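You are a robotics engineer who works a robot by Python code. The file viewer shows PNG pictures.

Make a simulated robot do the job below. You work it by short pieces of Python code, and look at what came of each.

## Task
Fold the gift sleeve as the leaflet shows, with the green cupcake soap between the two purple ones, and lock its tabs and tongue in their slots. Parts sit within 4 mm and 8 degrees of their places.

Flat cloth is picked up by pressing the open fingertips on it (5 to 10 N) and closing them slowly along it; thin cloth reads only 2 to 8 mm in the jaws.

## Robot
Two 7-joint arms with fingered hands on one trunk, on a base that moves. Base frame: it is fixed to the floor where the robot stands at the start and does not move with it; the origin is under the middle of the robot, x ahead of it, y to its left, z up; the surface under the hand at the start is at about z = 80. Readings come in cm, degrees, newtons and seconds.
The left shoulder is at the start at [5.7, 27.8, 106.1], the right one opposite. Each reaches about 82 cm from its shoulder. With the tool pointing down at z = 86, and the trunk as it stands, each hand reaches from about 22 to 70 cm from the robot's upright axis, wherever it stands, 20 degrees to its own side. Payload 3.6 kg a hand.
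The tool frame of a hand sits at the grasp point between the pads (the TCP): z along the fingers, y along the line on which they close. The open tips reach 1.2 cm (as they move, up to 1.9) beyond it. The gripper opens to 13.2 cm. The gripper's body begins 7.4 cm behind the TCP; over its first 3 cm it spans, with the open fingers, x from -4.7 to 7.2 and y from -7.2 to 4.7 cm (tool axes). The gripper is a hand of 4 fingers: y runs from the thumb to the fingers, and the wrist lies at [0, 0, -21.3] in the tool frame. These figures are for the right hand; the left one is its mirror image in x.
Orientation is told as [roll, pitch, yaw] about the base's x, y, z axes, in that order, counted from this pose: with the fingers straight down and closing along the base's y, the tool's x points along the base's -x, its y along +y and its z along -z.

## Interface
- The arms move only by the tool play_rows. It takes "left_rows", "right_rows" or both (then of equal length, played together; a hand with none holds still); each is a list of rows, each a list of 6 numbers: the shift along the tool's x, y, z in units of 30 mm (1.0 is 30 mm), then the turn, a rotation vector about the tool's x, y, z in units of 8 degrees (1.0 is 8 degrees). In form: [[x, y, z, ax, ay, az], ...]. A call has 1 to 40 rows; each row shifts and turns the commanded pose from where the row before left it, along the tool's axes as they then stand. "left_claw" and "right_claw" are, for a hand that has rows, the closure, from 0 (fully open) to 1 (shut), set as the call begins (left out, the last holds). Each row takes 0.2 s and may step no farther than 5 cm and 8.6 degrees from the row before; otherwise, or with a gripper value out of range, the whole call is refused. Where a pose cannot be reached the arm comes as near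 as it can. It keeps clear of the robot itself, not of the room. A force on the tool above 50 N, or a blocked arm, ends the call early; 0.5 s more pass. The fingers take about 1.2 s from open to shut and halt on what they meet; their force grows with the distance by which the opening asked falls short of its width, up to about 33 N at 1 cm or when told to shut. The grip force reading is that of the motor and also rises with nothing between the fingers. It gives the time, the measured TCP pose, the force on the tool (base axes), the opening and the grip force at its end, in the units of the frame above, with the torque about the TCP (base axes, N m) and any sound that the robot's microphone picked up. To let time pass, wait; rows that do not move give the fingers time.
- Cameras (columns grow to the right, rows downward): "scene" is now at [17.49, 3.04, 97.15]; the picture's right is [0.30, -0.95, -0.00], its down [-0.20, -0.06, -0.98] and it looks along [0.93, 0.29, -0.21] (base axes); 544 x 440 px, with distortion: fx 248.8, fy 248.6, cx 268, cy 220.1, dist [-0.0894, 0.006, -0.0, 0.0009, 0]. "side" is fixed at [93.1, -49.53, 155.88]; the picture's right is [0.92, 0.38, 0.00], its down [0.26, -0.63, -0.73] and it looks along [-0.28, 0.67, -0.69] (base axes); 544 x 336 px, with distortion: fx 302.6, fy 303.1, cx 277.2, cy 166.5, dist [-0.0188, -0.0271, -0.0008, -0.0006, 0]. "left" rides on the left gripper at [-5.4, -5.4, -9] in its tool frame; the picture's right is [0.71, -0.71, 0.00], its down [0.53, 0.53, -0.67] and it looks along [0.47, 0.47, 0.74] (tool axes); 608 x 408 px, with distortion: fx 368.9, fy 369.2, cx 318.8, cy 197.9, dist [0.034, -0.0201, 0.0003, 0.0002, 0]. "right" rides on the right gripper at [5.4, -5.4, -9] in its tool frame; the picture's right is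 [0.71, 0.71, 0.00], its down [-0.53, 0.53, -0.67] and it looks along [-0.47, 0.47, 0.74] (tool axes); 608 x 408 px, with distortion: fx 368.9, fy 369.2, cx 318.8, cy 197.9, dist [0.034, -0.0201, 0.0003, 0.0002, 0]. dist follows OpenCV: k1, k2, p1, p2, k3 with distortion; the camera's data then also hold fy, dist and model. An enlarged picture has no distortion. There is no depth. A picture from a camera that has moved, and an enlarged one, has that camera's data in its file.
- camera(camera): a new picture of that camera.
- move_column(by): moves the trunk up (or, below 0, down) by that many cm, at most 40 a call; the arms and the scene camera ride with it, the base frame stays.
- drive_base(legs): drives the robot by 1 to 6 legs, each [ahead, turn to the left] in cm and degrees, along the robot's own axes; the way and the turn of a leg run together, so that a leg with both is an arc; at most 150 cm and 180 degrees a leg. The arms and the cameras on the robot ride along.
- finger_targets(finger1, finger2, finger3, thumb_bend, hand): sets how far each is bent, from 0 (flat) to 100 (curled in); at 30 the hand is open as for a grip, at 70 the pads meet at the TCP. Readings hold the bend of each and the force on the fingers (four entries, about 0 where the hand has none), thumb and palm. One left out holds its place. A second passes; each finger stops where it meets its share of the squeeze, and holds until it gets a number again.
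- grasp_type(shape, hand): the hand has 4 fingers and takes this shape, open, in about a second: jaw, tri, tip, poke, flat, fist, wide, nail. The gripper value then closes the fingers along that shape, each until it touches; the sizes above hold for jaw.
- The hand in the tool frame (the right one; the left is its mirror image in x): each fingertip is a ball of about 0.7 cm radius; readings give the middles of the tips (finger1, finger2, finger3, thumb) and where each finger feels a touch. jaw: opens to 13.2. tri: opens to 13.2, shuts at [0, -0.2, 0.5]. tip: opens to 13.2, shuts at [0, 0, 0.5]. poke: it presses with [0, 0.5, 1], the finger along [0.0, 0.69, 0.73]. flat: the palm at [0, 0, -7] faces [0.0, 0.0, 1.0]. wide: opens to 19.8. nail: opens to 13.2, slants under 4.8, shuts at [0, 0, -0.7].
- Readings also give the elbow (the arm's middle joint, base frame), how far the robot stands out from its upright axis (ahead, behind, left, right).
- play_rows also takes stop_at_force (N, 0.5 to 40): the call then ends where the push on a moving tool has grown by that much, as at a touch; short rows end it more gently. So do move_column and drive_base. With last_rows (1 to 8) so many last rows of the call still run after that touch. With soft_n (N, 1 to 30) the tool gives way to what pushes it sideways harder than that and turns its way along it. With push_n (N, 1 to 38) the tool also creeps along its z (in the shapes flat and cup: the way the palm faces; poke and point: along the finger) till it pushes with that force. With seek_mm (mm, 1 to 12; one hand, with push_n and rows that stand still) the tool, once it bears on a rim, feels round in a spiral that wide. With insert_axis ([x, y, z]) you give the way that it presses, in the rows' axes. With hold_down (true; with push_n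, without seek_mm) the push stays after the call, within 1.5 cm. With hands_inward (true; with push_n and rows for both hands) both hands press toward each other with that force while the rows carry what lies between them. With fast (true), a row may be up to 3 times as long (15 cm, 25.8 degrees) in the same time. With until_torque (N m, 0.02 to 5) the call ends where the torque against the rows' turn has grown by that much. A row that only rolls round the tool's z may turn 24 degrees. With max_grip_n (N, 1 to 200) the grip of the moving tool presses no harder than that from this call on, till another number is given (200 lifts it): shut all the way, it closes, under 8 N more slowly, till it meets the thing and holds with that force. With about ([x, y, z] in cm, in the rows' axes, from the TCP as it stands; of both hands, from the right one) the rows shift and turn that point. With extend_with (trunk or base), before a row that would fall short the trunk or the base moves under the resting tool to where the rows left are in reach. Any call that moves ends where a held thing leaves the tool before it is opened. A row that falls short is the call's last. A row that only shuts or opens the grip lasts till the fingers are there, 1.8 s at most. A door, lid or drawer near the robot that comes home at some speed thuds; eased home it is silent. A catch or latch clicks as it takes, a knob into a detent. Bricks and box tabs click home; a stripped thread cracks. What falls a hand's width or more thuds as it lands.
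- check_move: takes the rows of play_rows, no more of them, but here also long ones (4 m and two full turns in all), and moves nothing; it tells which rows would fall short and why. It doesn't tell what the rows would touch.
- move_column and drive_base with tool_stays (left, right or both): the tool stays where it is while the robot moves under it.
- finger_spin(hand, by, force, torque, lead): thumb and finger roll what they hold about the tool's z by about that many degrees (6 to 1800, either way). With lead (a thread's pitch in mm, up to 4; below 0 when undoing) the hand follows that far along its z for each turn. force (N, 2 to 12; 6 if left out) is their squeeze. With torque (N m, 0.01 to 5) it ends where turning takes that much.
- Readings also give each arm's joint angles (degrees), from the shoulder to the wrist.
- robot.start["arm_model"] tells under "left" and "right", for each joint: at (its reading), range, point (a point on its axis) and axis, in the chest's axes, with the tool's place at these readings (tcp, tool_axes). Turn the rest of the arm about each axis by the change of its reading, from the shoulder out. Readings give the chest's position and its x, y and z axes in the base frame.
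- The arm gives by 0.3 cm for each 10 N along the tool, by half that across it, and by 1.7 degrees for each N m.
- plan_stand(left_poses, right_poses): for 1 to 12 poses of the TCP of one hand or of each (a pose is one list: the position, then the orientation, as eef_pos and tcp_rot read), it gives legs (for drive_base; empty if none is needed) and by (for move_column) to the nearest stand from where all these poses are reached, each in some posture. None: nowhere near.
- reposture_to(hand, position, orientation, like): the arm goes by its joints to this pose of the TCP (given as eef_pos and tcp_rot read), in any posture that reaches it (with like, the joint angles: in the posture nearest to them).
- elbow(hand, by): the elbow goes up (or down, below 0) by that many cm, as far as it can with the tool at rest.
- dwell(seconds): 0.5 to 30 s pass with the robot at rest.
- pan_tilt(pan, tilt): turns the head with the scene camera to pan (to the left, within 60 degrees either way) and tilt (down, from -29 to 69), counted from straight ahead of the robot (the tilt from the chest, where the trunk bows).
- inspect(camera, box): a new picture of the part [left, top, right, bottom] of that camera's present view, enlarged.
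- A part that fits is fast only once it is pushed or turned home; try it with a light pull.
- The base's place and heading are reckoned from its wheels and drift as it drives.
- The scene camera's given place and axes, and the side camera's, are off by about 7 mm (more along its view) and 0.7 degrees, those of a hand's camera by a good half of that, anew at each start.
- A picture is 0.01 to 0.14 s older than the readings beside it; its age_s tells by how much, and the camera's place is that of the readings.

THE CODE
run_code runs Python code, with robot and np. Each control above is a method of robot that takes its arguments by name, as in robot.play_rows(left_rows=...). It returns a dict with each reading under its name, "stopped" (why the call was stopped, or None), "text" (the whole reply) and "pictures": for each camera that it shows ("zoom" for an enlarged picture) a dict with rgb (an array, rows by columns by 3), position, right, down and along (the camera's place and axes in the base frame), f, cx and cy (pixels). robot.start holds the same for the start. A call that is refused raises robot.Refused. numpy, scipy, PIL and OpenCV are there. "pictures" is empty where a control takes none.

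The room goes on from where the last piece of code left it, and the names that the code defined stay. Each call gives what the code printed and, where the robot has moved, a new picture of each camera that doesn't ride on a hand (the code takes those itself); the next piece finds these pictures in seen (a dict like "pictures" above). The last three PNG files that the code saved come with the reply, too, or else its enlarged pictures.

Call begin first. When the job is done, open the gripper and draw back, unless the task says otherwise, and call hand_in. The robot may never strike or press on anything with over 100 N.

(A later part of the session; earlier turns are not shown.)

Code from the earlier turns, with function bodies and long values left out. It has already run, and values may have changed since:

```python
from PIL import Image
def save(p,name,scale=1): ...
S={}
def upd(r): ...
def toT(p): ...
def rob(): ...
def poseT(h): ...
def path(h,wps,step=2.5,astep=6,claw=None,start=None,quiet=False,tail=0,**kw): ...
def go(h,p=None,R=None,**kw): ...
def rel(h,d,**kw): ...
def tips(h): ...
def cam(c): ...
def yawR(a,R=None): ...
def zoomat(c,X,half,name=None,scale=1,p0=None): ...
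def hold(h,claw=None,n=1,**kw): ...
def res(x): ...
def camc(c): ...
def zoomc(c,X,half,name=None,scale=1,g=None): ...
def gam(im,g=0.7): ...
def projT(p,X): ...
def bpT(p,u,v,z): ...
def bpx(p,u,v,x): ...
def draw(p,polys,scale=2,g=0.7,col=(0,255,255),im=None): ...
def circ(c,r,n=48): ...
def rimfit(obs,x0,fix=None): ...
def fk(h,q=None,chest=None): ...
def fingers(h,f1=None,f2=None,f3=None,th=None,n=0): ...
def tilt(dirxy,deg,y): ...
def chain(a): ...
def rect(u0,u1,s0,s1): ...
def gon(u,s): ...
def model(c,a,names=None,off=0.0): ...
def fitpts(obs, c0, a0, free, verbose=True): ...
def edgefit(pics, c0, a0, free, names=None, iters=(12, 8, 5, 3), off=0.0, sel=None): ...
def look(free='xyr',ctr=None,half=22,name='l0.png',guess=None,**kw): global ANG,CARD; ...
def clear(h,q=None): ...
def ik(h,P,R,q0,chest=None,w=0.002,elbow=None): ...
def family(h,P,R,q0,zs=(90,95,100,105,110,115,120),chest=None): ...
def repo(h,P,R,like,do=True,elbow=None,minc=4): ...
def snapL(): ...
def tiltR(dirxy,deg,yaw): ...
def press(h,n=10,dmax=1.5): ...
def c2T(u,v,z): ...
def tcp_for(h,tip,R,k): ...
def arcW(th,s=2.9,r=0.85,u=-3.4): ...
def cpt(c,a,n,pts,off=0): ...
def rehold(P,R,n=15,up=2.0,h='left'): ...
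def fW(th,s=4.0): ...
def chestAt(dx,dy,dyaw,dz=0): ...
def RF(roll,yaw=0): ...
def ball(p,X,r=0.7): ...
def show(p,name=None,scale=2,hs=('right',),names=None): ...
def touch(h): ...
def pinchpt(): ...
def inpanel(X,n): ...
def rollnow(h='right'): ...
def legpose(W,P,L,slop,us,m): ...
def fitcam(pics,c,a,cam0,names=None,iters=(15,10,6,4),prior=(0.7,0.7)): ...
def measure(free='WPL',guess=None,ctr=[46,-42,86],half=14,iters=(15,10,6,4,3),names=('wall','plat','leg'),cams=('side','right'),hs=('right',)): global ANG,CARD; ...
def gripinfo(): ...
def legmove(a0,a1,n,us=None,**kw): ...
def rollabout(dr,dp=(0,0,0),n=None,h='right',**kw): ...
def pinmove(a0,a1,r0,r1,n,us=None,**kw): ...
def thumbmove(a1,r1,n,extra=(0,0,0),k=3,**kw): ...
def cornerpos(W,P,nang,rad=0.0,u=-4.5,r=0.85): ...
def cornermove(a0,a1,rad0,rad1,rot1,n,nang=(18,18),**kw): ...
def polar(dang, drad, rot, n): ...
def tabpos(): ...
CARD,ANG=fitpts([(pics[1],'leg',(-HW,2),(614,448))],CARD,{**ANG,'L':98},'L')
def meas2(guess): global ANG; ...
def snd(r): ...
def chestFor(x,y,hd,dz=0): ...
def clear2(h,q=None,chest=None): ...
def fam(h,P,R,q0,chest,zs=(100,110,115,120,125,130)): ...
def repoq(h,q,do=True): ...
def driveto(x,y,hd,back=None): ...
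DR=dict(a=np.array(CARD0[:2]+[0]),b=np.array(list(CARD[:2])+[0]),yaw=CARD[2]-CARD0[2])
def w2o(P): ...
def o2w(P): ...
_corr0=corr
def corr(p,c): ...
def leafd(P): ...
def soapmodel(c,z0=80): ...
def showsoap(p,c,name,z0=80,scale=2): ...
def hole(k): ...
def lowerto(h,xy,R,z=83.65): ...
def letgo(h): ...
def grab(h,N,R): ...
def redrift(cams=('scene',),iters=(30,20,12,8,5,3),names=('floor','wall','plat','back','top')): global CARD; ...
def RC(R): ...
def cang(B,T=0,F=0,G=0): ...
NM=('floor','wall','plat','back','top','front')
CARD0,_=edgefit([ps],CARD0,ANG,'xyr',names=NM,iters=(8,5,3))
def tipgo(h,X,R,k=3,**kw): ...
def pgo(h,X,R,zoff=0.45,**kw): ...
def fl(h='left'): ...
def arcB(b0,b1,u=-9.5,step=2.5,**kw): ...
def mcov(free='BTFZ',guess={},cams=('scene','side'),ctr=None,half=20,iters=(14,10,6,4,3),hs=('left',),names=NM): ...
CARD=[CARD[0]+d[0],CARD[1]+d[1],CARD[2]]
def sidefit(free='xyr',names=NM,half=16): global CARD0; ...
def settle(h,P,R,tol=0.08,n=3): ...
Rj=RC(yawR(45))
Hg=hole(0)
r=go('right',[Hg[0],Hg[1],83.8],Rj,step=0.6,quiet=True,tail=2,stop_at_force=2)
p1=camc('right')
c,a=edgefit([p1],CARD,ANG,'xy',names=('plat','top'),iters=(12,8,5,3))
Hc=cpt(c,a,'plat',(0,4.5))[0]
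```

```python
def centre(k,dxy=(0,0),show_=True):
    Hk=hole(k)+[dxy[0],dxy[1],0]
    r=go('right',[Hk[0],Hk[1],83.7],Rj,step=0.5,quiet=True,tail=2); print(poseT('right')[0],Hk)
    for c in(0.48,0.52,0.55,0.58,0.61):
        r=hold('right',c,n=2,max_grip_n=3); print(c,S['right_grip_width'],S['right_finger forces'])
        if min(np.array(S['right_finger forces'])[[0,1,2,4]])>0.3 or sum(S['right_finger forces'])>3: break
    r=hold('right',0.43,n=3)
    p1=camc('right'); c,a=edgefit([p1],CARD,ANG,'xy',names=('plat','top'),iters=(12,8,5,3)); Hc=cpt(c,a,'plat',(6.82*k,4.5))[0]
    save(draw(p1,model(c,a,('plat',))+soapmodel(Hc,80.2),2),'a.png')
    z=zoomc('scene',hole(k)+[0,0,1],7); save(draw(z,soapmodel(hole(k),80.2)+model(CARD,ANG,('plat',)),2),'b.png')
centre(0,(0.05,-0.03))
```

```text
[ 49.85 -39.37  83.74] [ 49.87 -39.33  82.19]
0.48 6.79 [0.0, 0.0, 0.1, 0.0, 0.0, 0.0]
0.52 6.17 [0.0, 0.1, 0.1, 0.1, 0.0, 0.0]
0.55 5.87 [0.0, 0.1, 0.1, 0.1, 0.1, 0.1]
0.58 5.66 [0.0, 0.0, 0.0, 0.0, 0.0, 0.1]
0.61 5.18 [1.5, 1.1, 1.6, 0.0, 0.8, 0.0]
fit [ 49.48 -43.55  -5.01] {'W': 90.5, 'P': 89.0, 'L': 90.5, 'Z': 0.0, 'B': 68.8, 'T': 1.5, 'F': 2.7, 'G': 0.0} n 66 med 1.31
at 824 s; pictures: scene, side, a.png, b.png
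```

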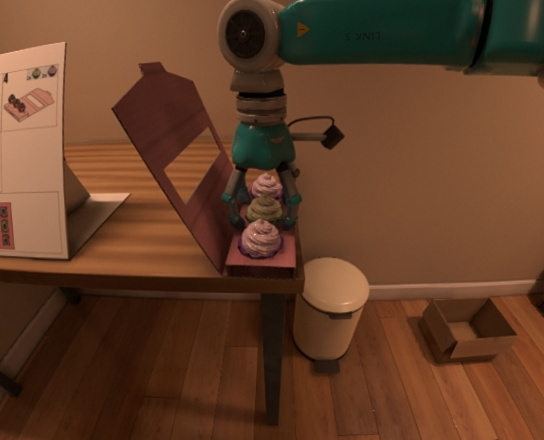

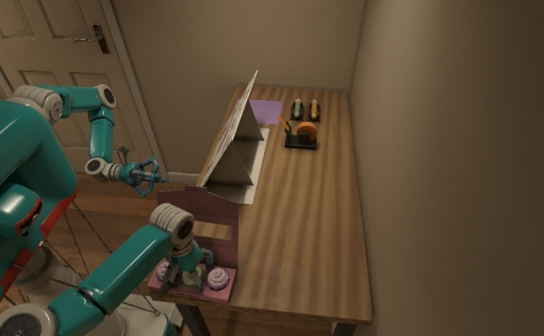

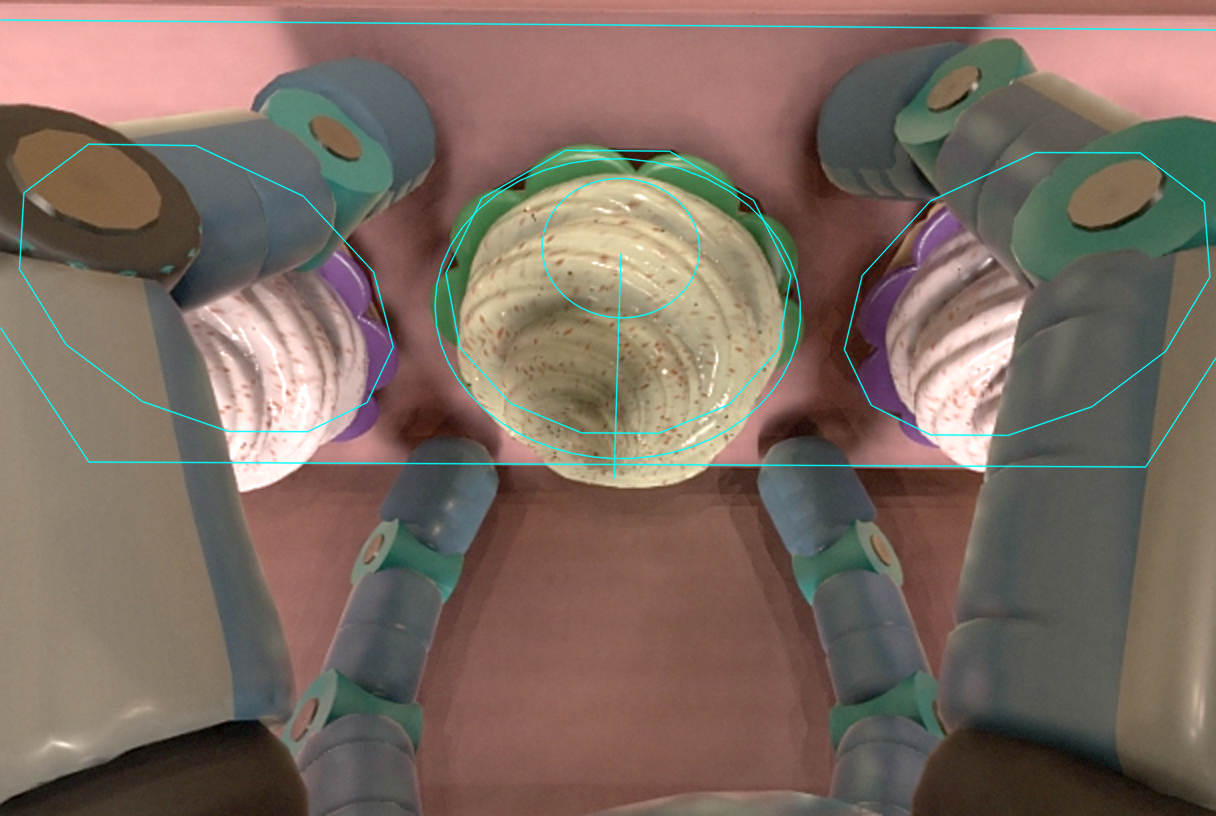

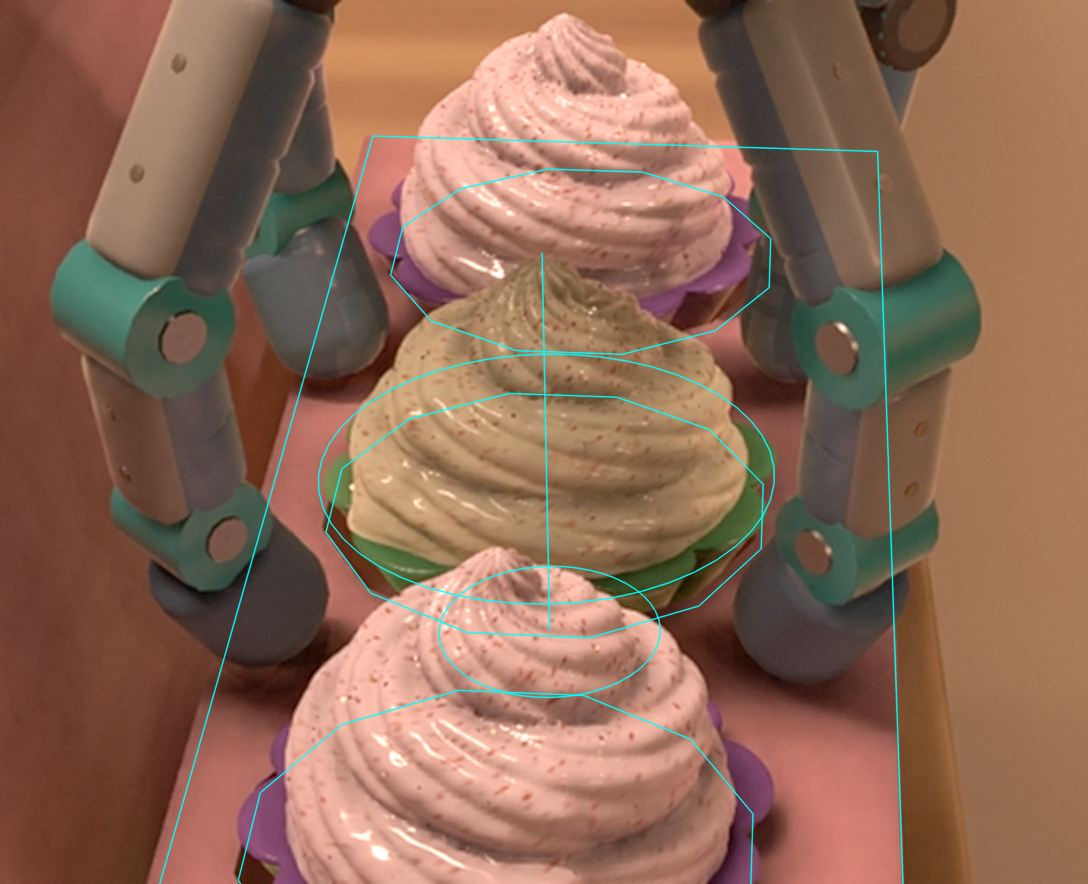

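```python
import shutil
for k,n in((1,'far.png'),(-1,'near.png')):
    r=rel('right',[0,0,4.5],step=1,quiet=True); Hk=hole(k)
    r=go('right',[Hk[0],Hk[1],88.3],Rj,step=1.5,quiet=True,tail=1); print(r['stopped'],poseT('right')[0],S['right_joint angles'])
    if np.linalg.norm(poseT('right')[0][:2]-Hk[:2])>0.3: print('short'); continue
    r=go('right',[Hk[0],Hk[1],84.1],Rj,step=0.6,quiet=True,tail=1,stop_at_force=2)
    centre(k,(0.03,0.07)); save(np.array(Image.open('a.png')),n)
r=rel('right',[0,0,6],step=1,quiet=True); r=go('right',[46,-50,95],Rj,step=2,quiet=True,tail=1)
z=zoomc('side',hole(0)+[0,0,1],12); save(draw(z,soapmodel(hole(0),80.2)+soapmodel(hole(1),80.2)+soapmodel(hole(-1),80.2),2),'c.png')
for n in('far.png','near.png'): save(np.array(Image.open(n)),'x'+n)
```

```text
None [ 56.65 -39.95  88.28] [85.7, 6.8, -66.8, 43.5, -101.5, 88.4, 100.1]
[ 56.56 -39.89  83.64] [ 56.64 -39.82  82.19]
0.48 6.85 [0.0, 0.0, 0.1, 0.1, 0.0, 0.0]
0.52 6.19 [0.0, 0.0, 0.0, 0.1, 0.0, 0.1]
0.55 5.97 [0.0, 0.0, 0.0, 0.0, 0.1, 0.0]
0.58 5.55 [0.0, 0.2, 0.0, 0.1, 0.0, 0.1]
0.61 4.99 [1.0, 1.4, 1.2, 0.0, 0.2, 0.0]
fit [ 49.49 -43.49  -5.01] {'W': 90.5, 'P': 89.0, 'L': 90.5, 'Z': 0.0, 'B': 68.8, 'T': 1.5, 'F': 2.7, 'G': 0.0} n 62 med 1.51
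None [ 43.01 -38.85  88.25] [77.9, 17.3, -67.7, 88.6, -104.0, 94.1, 132.1]
[ 43.13 -38.66  83.7 ] [ 43.05 -38.63  82.19]
0.48 6.78 [0.1, 0.0, 0.0, 0.0, 0.0, 0.0]
0.52 6.24 [0.0, 0.0, 0.0, 0.2, 0.1, 0.1]
0.55 5.9 [0.0, 0.0, 0.0, 0.0, 0.0, 0.1]
0.58 5.64 [0.1, 0.0, 0.0, 0.1, 0.0, 0.0]
0.61 5.01 [2.6, 0.2, 1.3, 0.1, 1.0, 0.0]
fit [ 49.53 -43.54  -5.01] {'W': 90.5, 'P': 89.0, 'L': 90.5, 'Z': 0.0, 'B': 68.8, 'T': 1.5, 'F': 2.7, 'G': 0.0} n 66 med 1.54
at 852 s; pictures: scene, side, c.png, xfar.png, xnear.png
```

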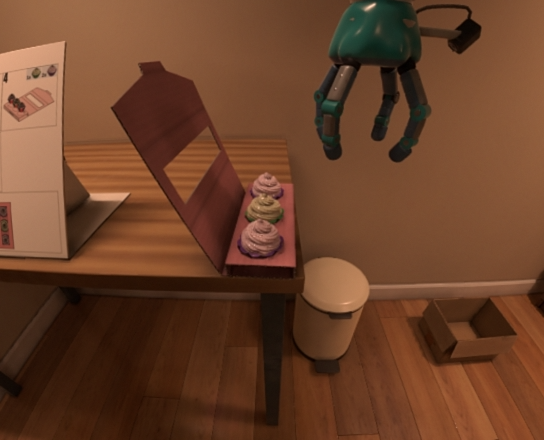

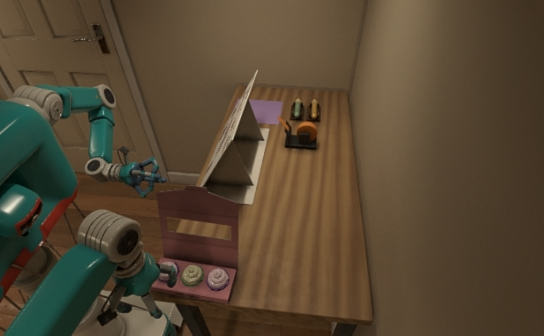

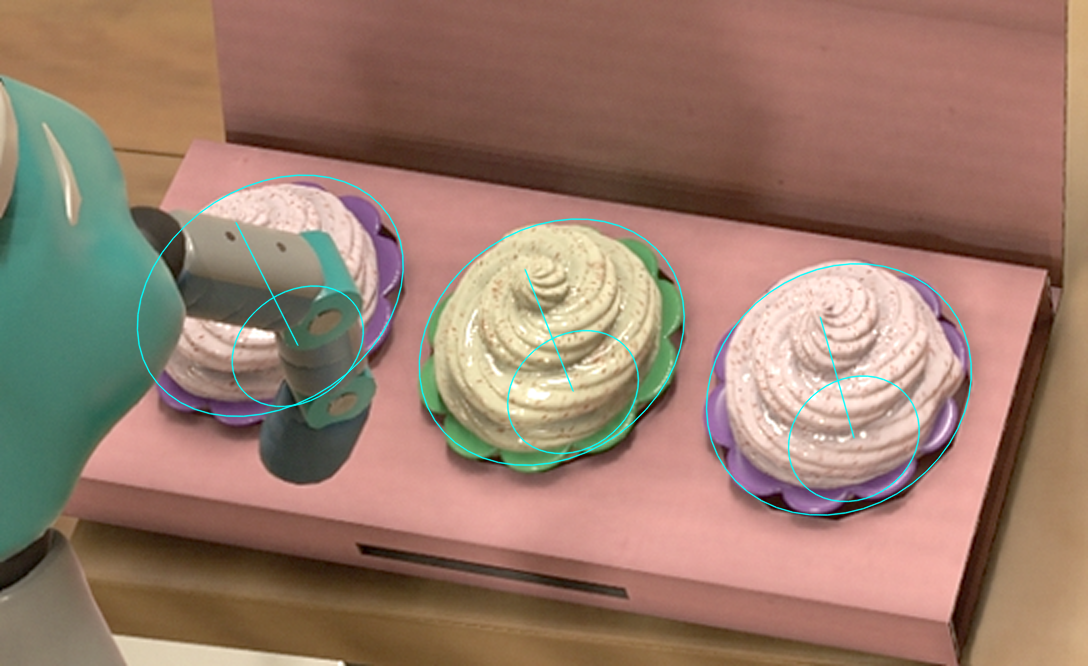

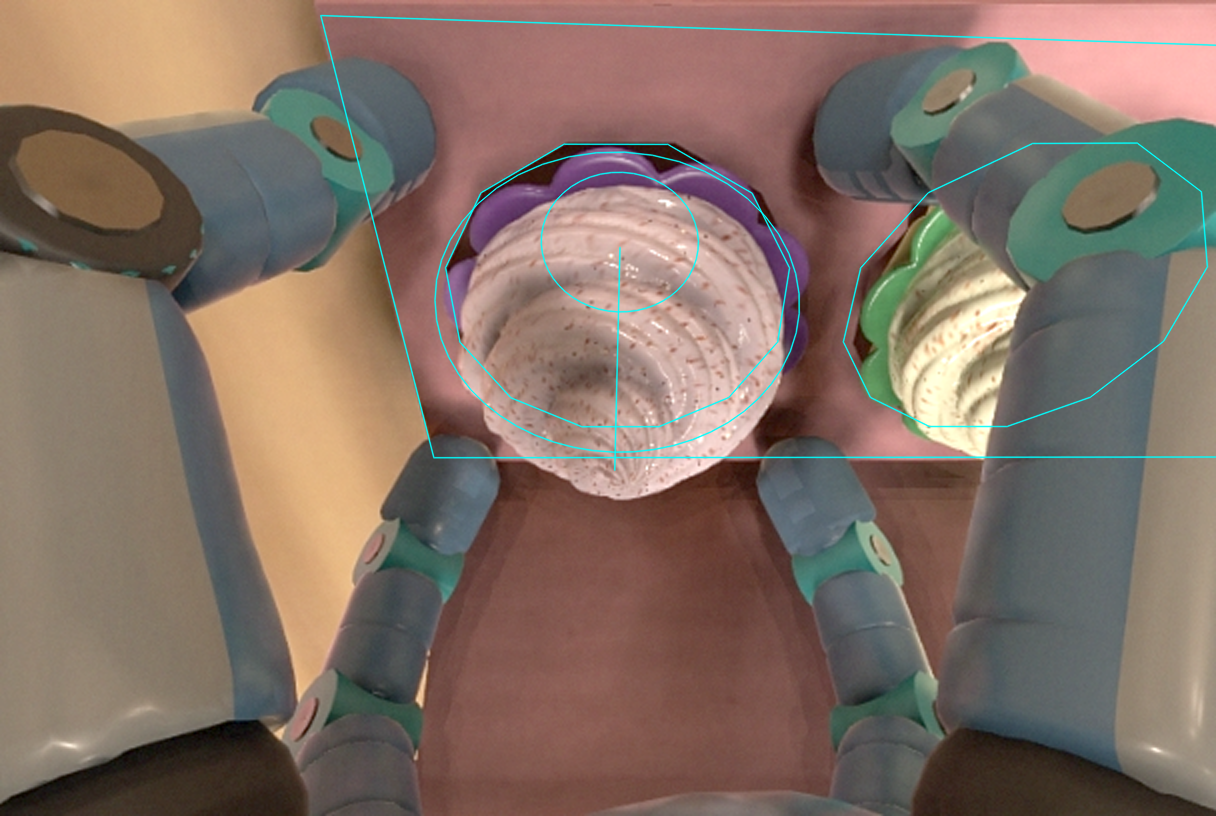

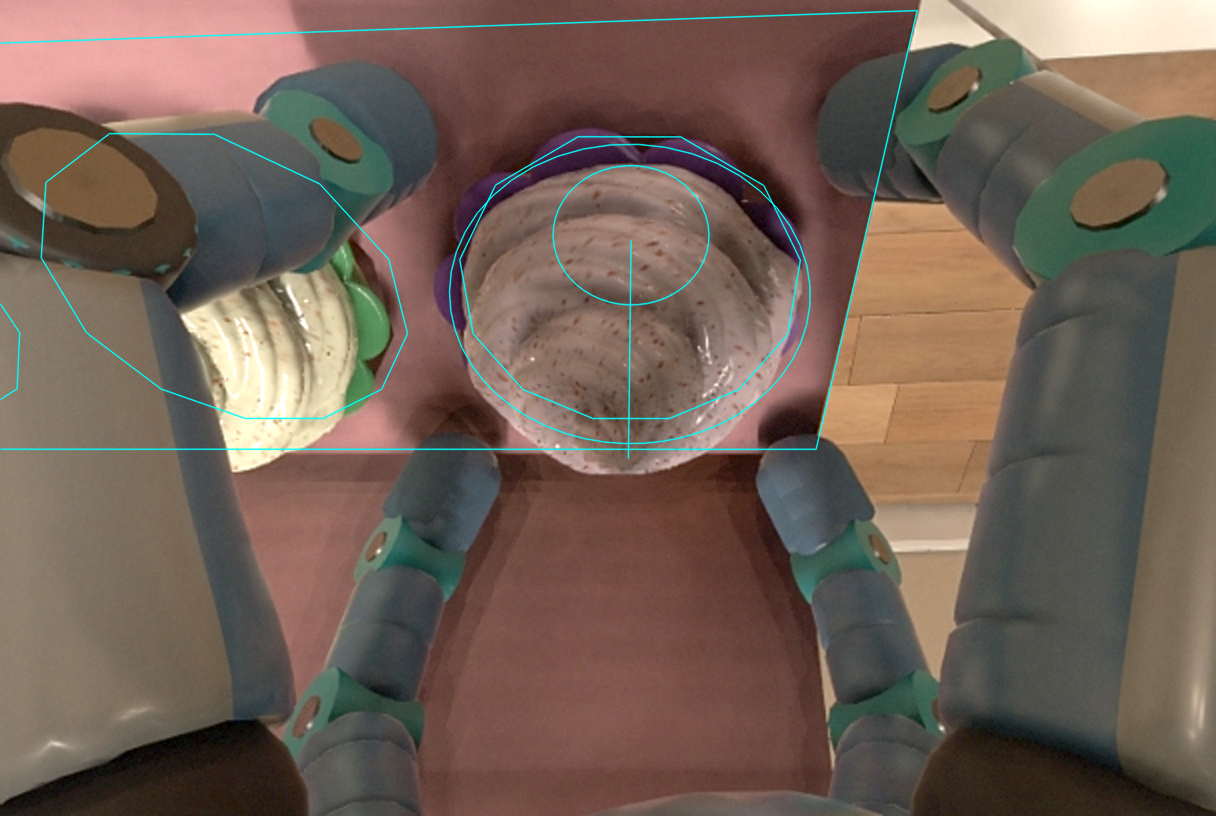

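```python
def centre(k,dxy=(0,0),cs=(0.50,0.55,0.595)):
    Hk=hole(k)+[dxy[0],dxy[1],0]
    r=go('right',[Hk[0],Hk[1],88.3],Rj,step=1.5,quiet=True,tail=1)
    r=go('right',[Hk[0],Hk[1],83.8],Rj,step=0.6,quiet=True,tail=1,stop_at_force=2)
    r=go('right',[Hk[0],Hk[1],83.7],Rj,step=0.5,quiet=True,tail=2); print(poseT('right')[0],Hk)
    for c in cs:
        r=hold('right',c,n=2,max_grip_n=3); print(c,S['right_grip_width'],S['right_finger forces'])
    r=hold('right',0.43,n=3)
    p1=camc('right'); c,a=edgefit([p1],CARD,ANG,'xy',names=('plat','top'),iters=(12,8,5,3)); Hc=cpt(c,a,'plat',(6.82*k,4.5))[0]
    save(draw(p1,model(c,a,('plat',))+soapmodel(Hc,80.2),2),'a.png')
    z=zoomc('scene',hole(k)+[0,0,1],7); save(draw(z,soapmodel(hole(k),80.2)+model(CARD,ANG,('plat',)),2),'b.png')
centre(-1,(-0.1,0.22))
```

```text
[ 42.9  -38.5   83.73] [ 42.92 -38.48  82.19]
0.5 6.57 [0.0, 0.0, 0.0, 0.0, 0.1, 0.0]
0.55 5.86 [0.0, 0.0, 0.1, 0.1, 0.1, 0.0]
0.595 5.03 [1.2, 0.0, 2.3, 0.1, 0.8, 0.0]
fit [ 49.46 -43.6   -5.01] {'W': 90.5, 'P': 89.0, 'L': 90.5, 'Z': 0.0, 'B': 68.8, 'T': 1.5, 'F': 2.7, 'G': 0.0} n 63 med 1.51
at 861 s; pictures: scene, side, a.png, b.png
```

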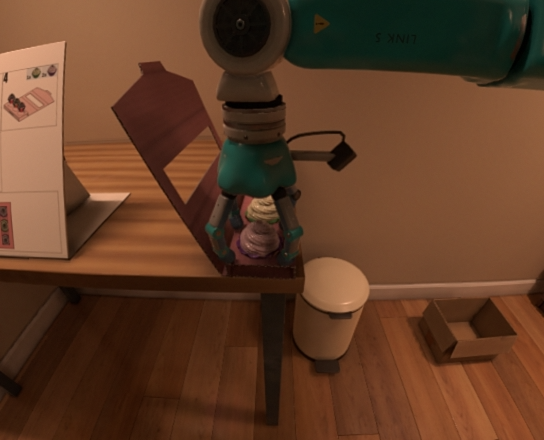

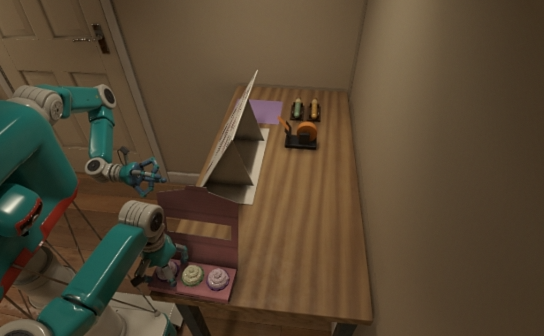

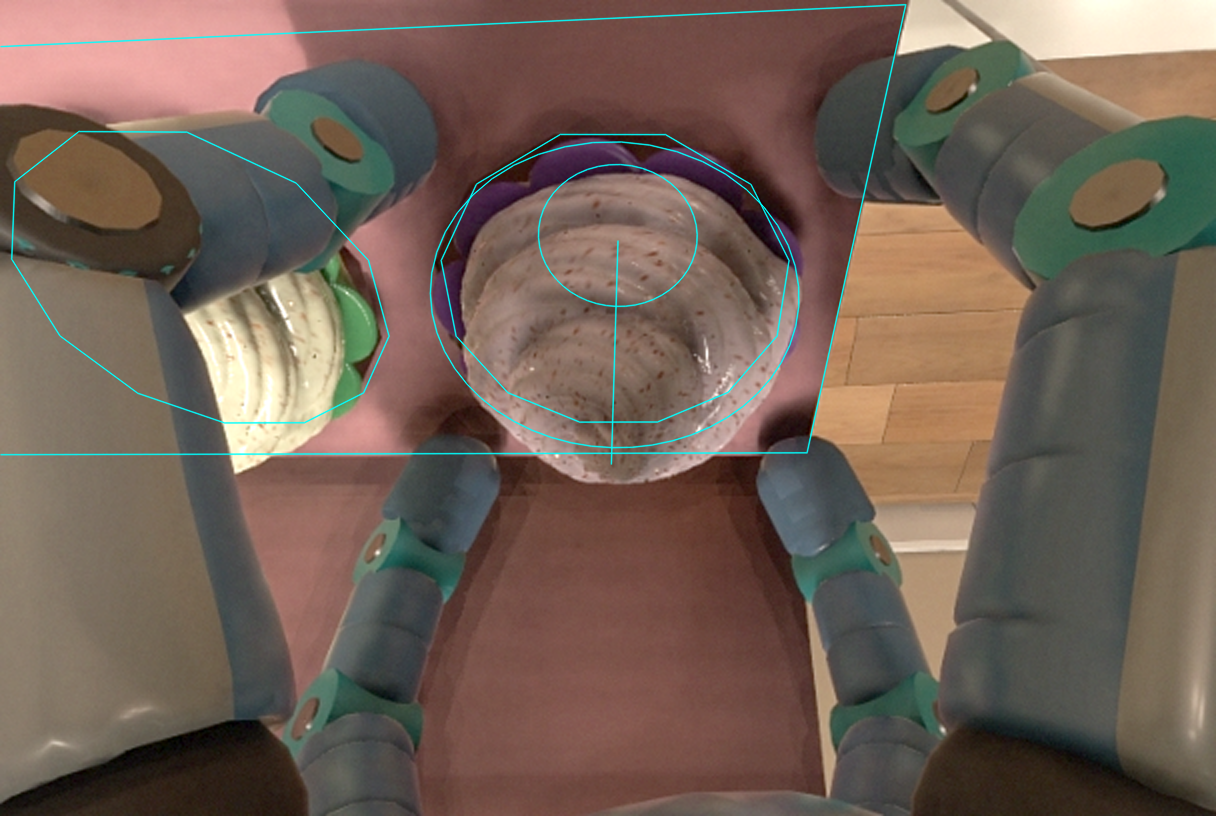

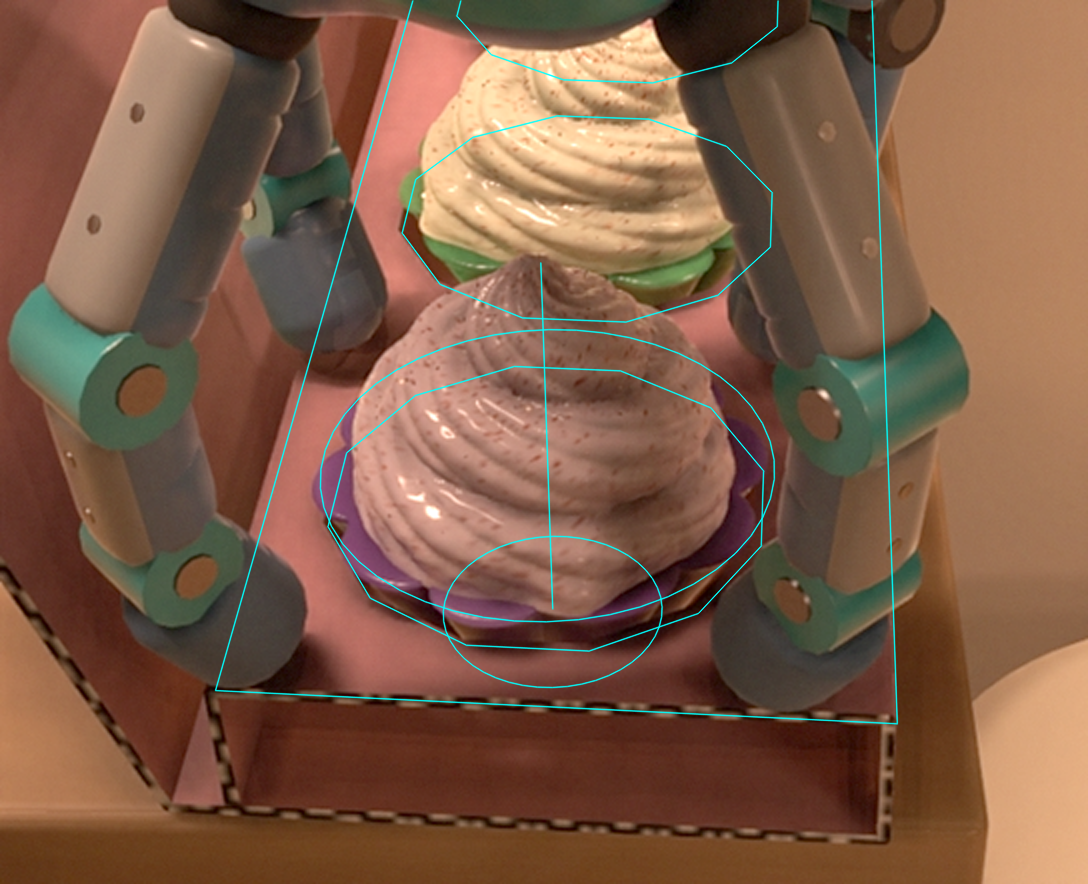

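```python
r=rel('right',[0,0,5],step=1,quiet=True); r=go('right',[44,-52,96],Rj,step=2,quiet=True,tail=1)
r=upd(robot.drive_base(legs=[[-11,0]])); print(rob(),r['stopped'])
r=upd(robot.grasp_type(shape='poke',hand='right')); hold('right',n=1,max_grip_n=200)
upd(robot.pan_tilt(pan=0,tilt=27))
pics=mcov('xyrBTF',cams=('scene',),ctr=c2T(-3,9,9),half=20,hs=(),iters=(14,8,5,3)); ps=sidefit()
RH=RC(tiltR([.25,.97],52,135))
r=tipgo('right',c2T(-3.41,0,7),RH,step=2,astep=7,tail=2); print(S['right_joint angles'])
pics=mcov('xyr',cams=('scene','side'),ctr=c2T(-3,5,5),half=14,hs=('right',),iters=(8,5,3))
```

```text
[ -9.57 -38.95  -1.8 ] None
fit [ 49.38 -43.91  -5.31] {'W': 90.5, 'P': 89.0, 'L': 90.5, 'Z': 0.0, 'B': 68.3, 'T': 1.3, 'F': 2.6, 'G': 0.0} n 414 med 0.65
fit [ 48.75 -43.36  -3.53] {'W': 90.5, 'P': 89.0, 'L': 90.5, 'Z': 0.0, 'B': 68.3, 'T': 1.3, 'F': 2.6, 'G': 0.0} n 311 med 0.61
right p [ 45.96 -44.14  87.55] z [ 0.27  0.74 -0.61] y [-0.66 -0.32 -0.68] F [0.03 0.82 0.9 ] w 0.01 ff [0.1, 0.0, 0.0, 0.0, 0.1, 0.0]
[58.6, 38.2, -59.9, 83.4, -87.5, 39.5, -1.5]
fit [ 49.4  -43.95  -5.2 ] {'W': 90.5, 'P': 89.0, 'L': 90.5, 'Z': 0.0, 'B': 68.3, 'T': 1.3, 'F': 2.6, 'G': 0.0} n 581 med 0.74
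at 873 s; pictures: scene, side, l0.png, l1.png
```

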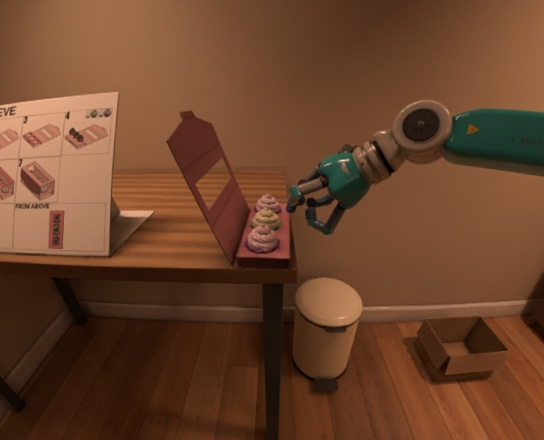

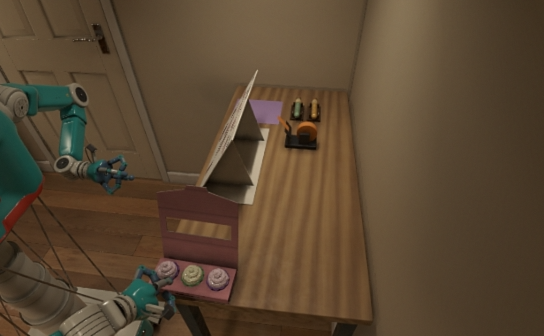

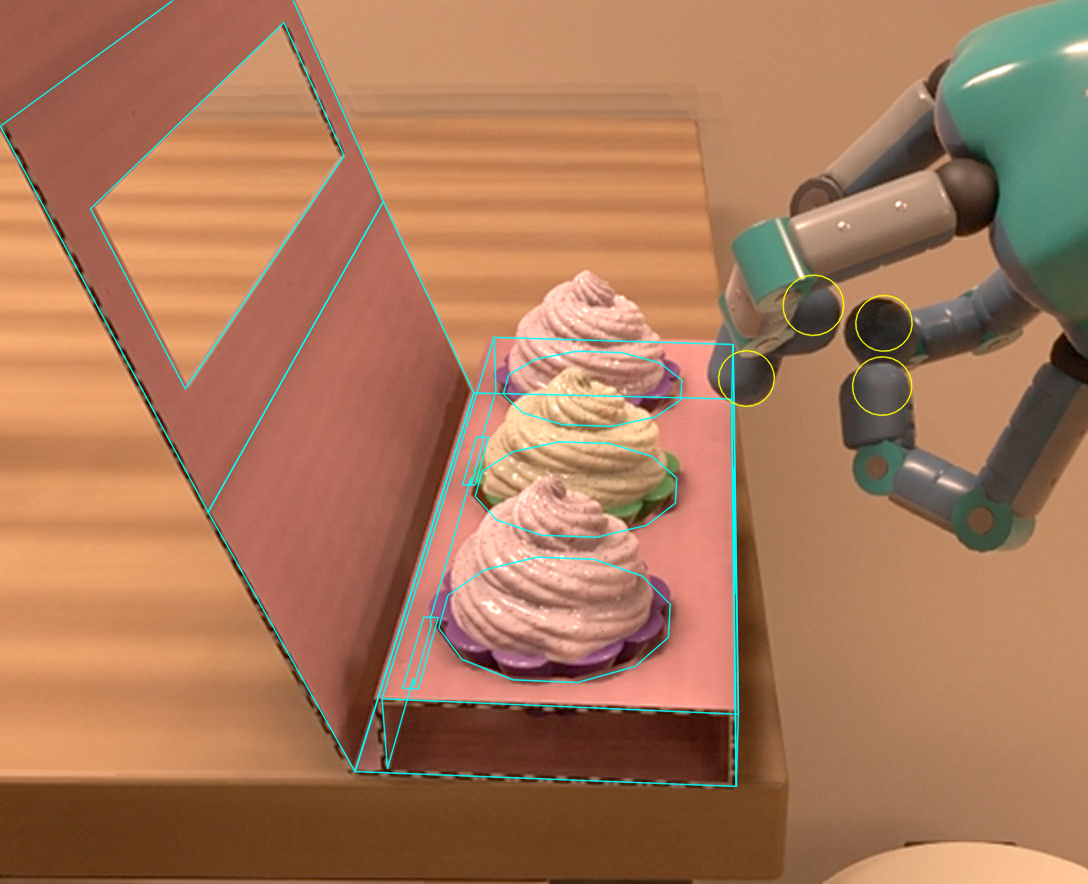

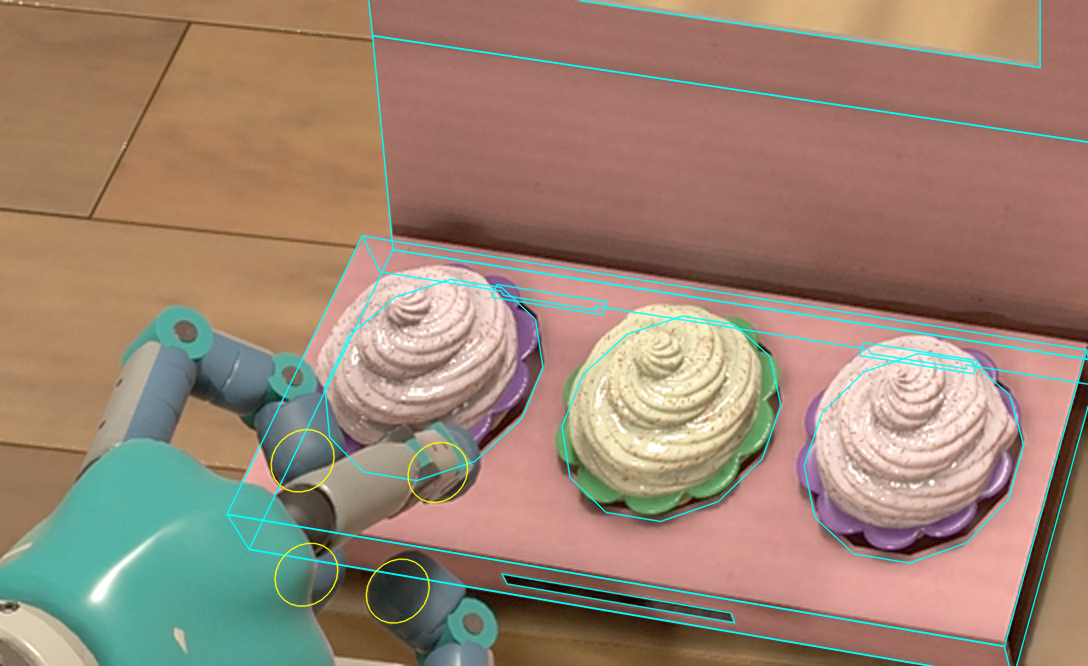

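```python
RH=RC(tiltR([.25,.97],46,135))
r=tipgo('right',c2T(-3.5,1.3,4.4),RH,step=1,quiet=True)
r=tipgo('right',c2T(-3.5,1.5,3.25),RH,step=0.4,tail=2,stop_at_force=2,quiet=True); print(r['stopped'],inpanel(tips('right')[3],'floor'),S['right_finger forces'])
r=press('right',13,dmax=0.8); print(inpanel(tips('right')[3],'floor'),S['right_touch'],snd(r))
def Lp(panel,us,a=None,lag=0):
    a=a or ANG; th=a['B']+a['T']+(a['F'] if panel=='front' else 0)
    return cpt(CARD,a,panel,us)[0],RC(RF(90-th-lag))
X,R=Lp('top',(-14,7.9)); r=pgo('left',X,R,step=2.5,astep=7,quiet=True); print(r['stopped'],S['left_joint angles'])
X,R=Lp('top',(-9.5,7.9)); r=pgo('left',X,R,step=0.7,tail=2,stop_at_force=2,quiet=True); print(r['stopped'],inpanel(tips('left')[[1,3]],'top').round(2),S['left_finger forces'])
pics=mcov('xyrBTF',cams=('side','left'),ctr=c2T(-4,10,10),half=18,hs=('left','right'),iters=(8,5,3))
```

```text
None [[-3.44  1.57  3.24]] [0.1, 0.0, 0.1, 0.0, 0.0, 0.0]
  >> right_touch: [-, -, -, [0.42, 0.01, 1.34]]
right p [ 45.97 -42.56  83.42] z [ 0.25  0.68 -0.69] y [-0.68 -0.39 -0.63] F [-0.59 -4.83 13.4 ] w 0.01 ff [0.0, 0.1, 0.1, 0.0, 13.5, 0.1]
[ 46.04 -42.18  83.06]
[[-3.5   1.46  2.96]] [None, None, None, [0.42, 0.01, 1.34]] []
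None [24.6, 29.8, -60.5, 126.6, 130.1, 76.1, 3.5]
None [[-9.53  7.99 -1.54]
 [-9.59  7.98  1.84]] [0.1, 0.1, 0.0, 0.1, 0.0, 0.0]
fit [ 49.47 -43.8   -5.  ] {'W': 90.5, 'P': 89.0, 'L': 90.5, 'Z': 0.0, 'B': 69.0, 'T': 1.2, 'F': 0.9, 'G': 0.0} n 520 med 0.66
at 883 s; pictures: scene, side, l0.png, l1.png
```

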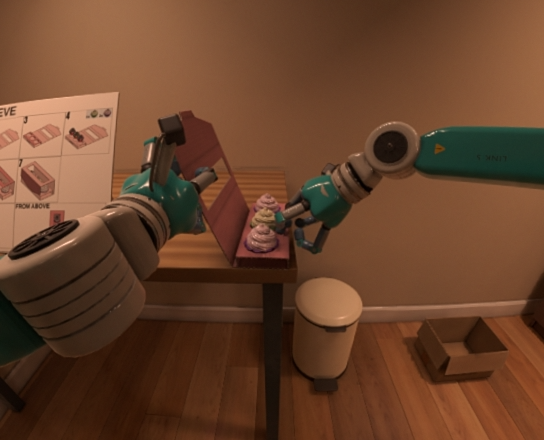

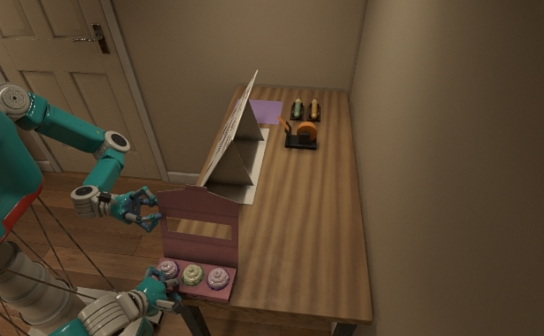

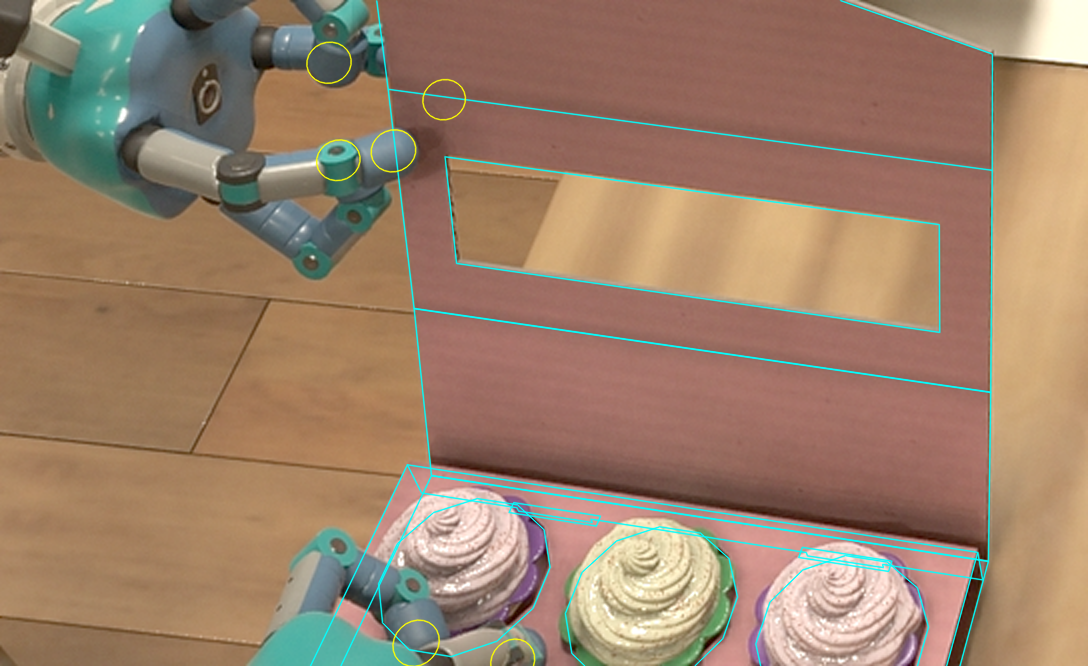

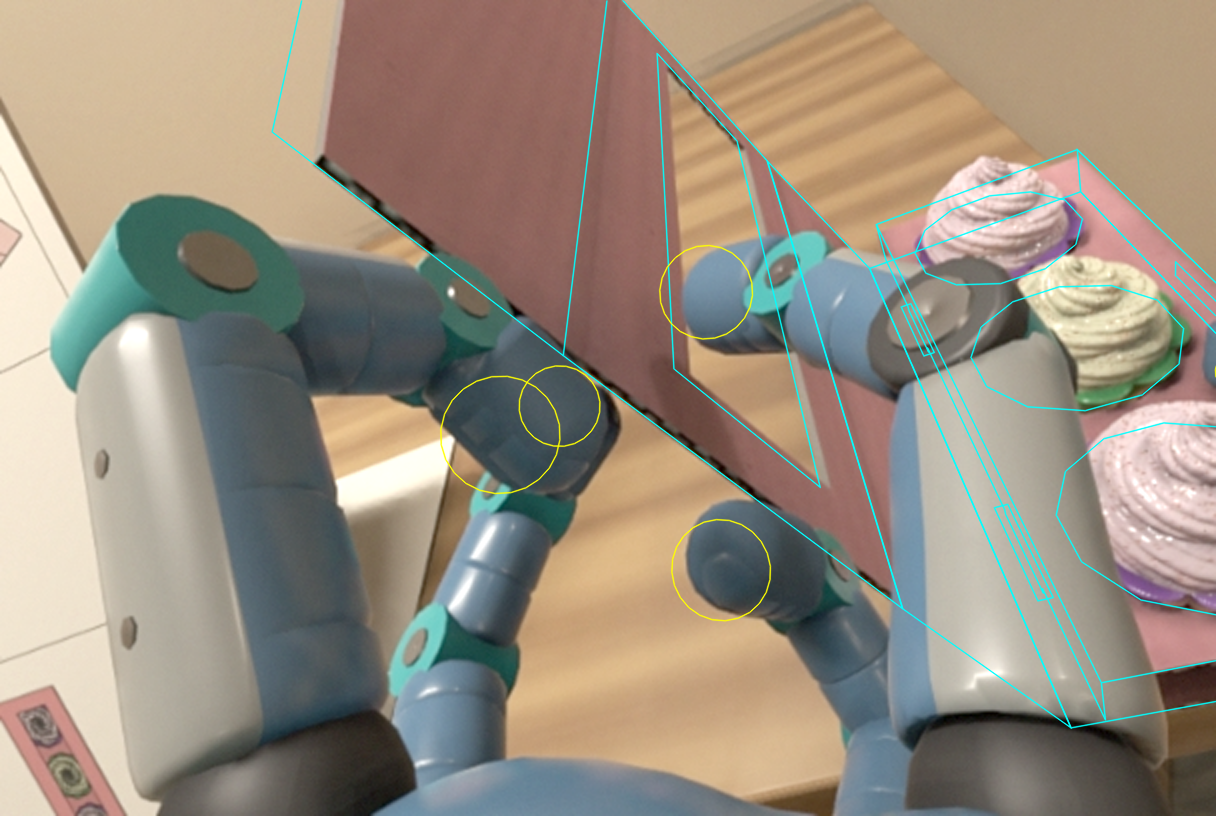

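```python
LCAL=[(cam('left'),list(CARD),dict(ANG))]
r=fingers('left',None,68,None,68); r=fingers('left',None,80,None,76)
print(inpanel(tips('left')[[1,3]],'top').round(2),fl())
t=np.array(S['left_fingertips']); PM=(t[1]+t[3])/2; PUS=inpanel(tips('left')[[1,3]].mean(0),'top')[0]; print(PM,PUS)
def lfold(panel,a0,a1,lag0,lag1,us,n=None,**kw):
    n=n or int(max(max(abs(a1[k]-a0[k]) for k in a1),abs(lag1-lag0))/2.5)+1; wps=[]
    for k in np.linspace(0,1,n+1)[1:]:
        a=dict(ANG); a.update({q:a0[q]+(a1[q]-a0[q])*k for q in a1})
        X,R=Lp(panel,us,a,lag0+(lag1-lag0)*k); wps.append((X-R@PM,R))
    r=path('left',wps,step=1.0,astep=5,tail=3,quiet=True,**kw); ANG.update(a1)
    print(r['stopped'],'FL',fl(),'tq',toT(S['left_torque']),S['left_finger forces'],'FR',fl('right'),snd(r),S['left_joint angles']); return r
r=lfold('top',dict(B=69,T=3),dict(B=82,T=14),0,8,PUS[:2])
r=lfold('top',dict(B=82,T=14),dict(B=84,T=32),8,14,PUS[:2])
pics=mcov('BTF',cams=('side',),ctr=c2T(-4,8,10),half=18,hs=('left','right'),iters=(14,8,5,3)); show(camc('left'),'l1.png',hs=('left',))
print(inpanel(tips('left')[[1,3]],'top').round(2))
```

```text
left bend [77.0, 68.0, 76.0, 70.0] tips [[-2.0, 0.07, -2.73], [-0.01, 0.95, 0.56], [1.86, -0.04, -2.78], [0.02, -0.78, 0.28]] ff [0.1, 0.1, 0.0, 0.0, 0.0, 0.1]
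left bend [77.0, 70.0, 76.0, 73.0] tips [[-2.0, 0.07, -2.73], [-0.01, 0.89, 0.4], [1.86, -0.04, -2.78], [0.0, -0.25, 0.18]] ff [0.0, 13.8, 0.0, 0.0, 13.6, 0.0]
[[-9.55  7.89 -0.85]
 [-9.77  7.88  0.29]] [ 0.57 -0.01  0.12]
[-0.01  0.32  0.29] [-9.66  7.88 -0.28]
None FL [-0.4  -0.28  1.65] tq [-0.03 -0.01  0.05] [0.0, 14.5, 0.1, 0.0, 14.6, 0.0] FR [ 0.4  -1.59 13.42] [] [40.0, 23.8, -67.2, 114.7, 136.0, 82.7, -24.5]
None FL [ 0.52 -0.62  4.52] tq [-0.06 -0.    0.01] [0.0, 15.2, 0.0, 0.1, 14.7, 0.0] FR [ 0.91 -1.68 13.73] [] [47.5, 21.1, -74.7, 110.2, 138.6, 88.9, -45.0]
fit [ 49.47 -43.8   -5.  ] {'W': 90.5, 'P': 89.0, 'L': 90.5, 'Z': 0.0, 'B': 81.0, 'T': 38.2, 'F': 0.5, 'G': 0.0} n 321 med 1.0
[[-9.56  8.3  -0.82]
 [-9.79  8.1   0.12]]
at 891 s; pictures: scene, side, l0.png, l1.png
```

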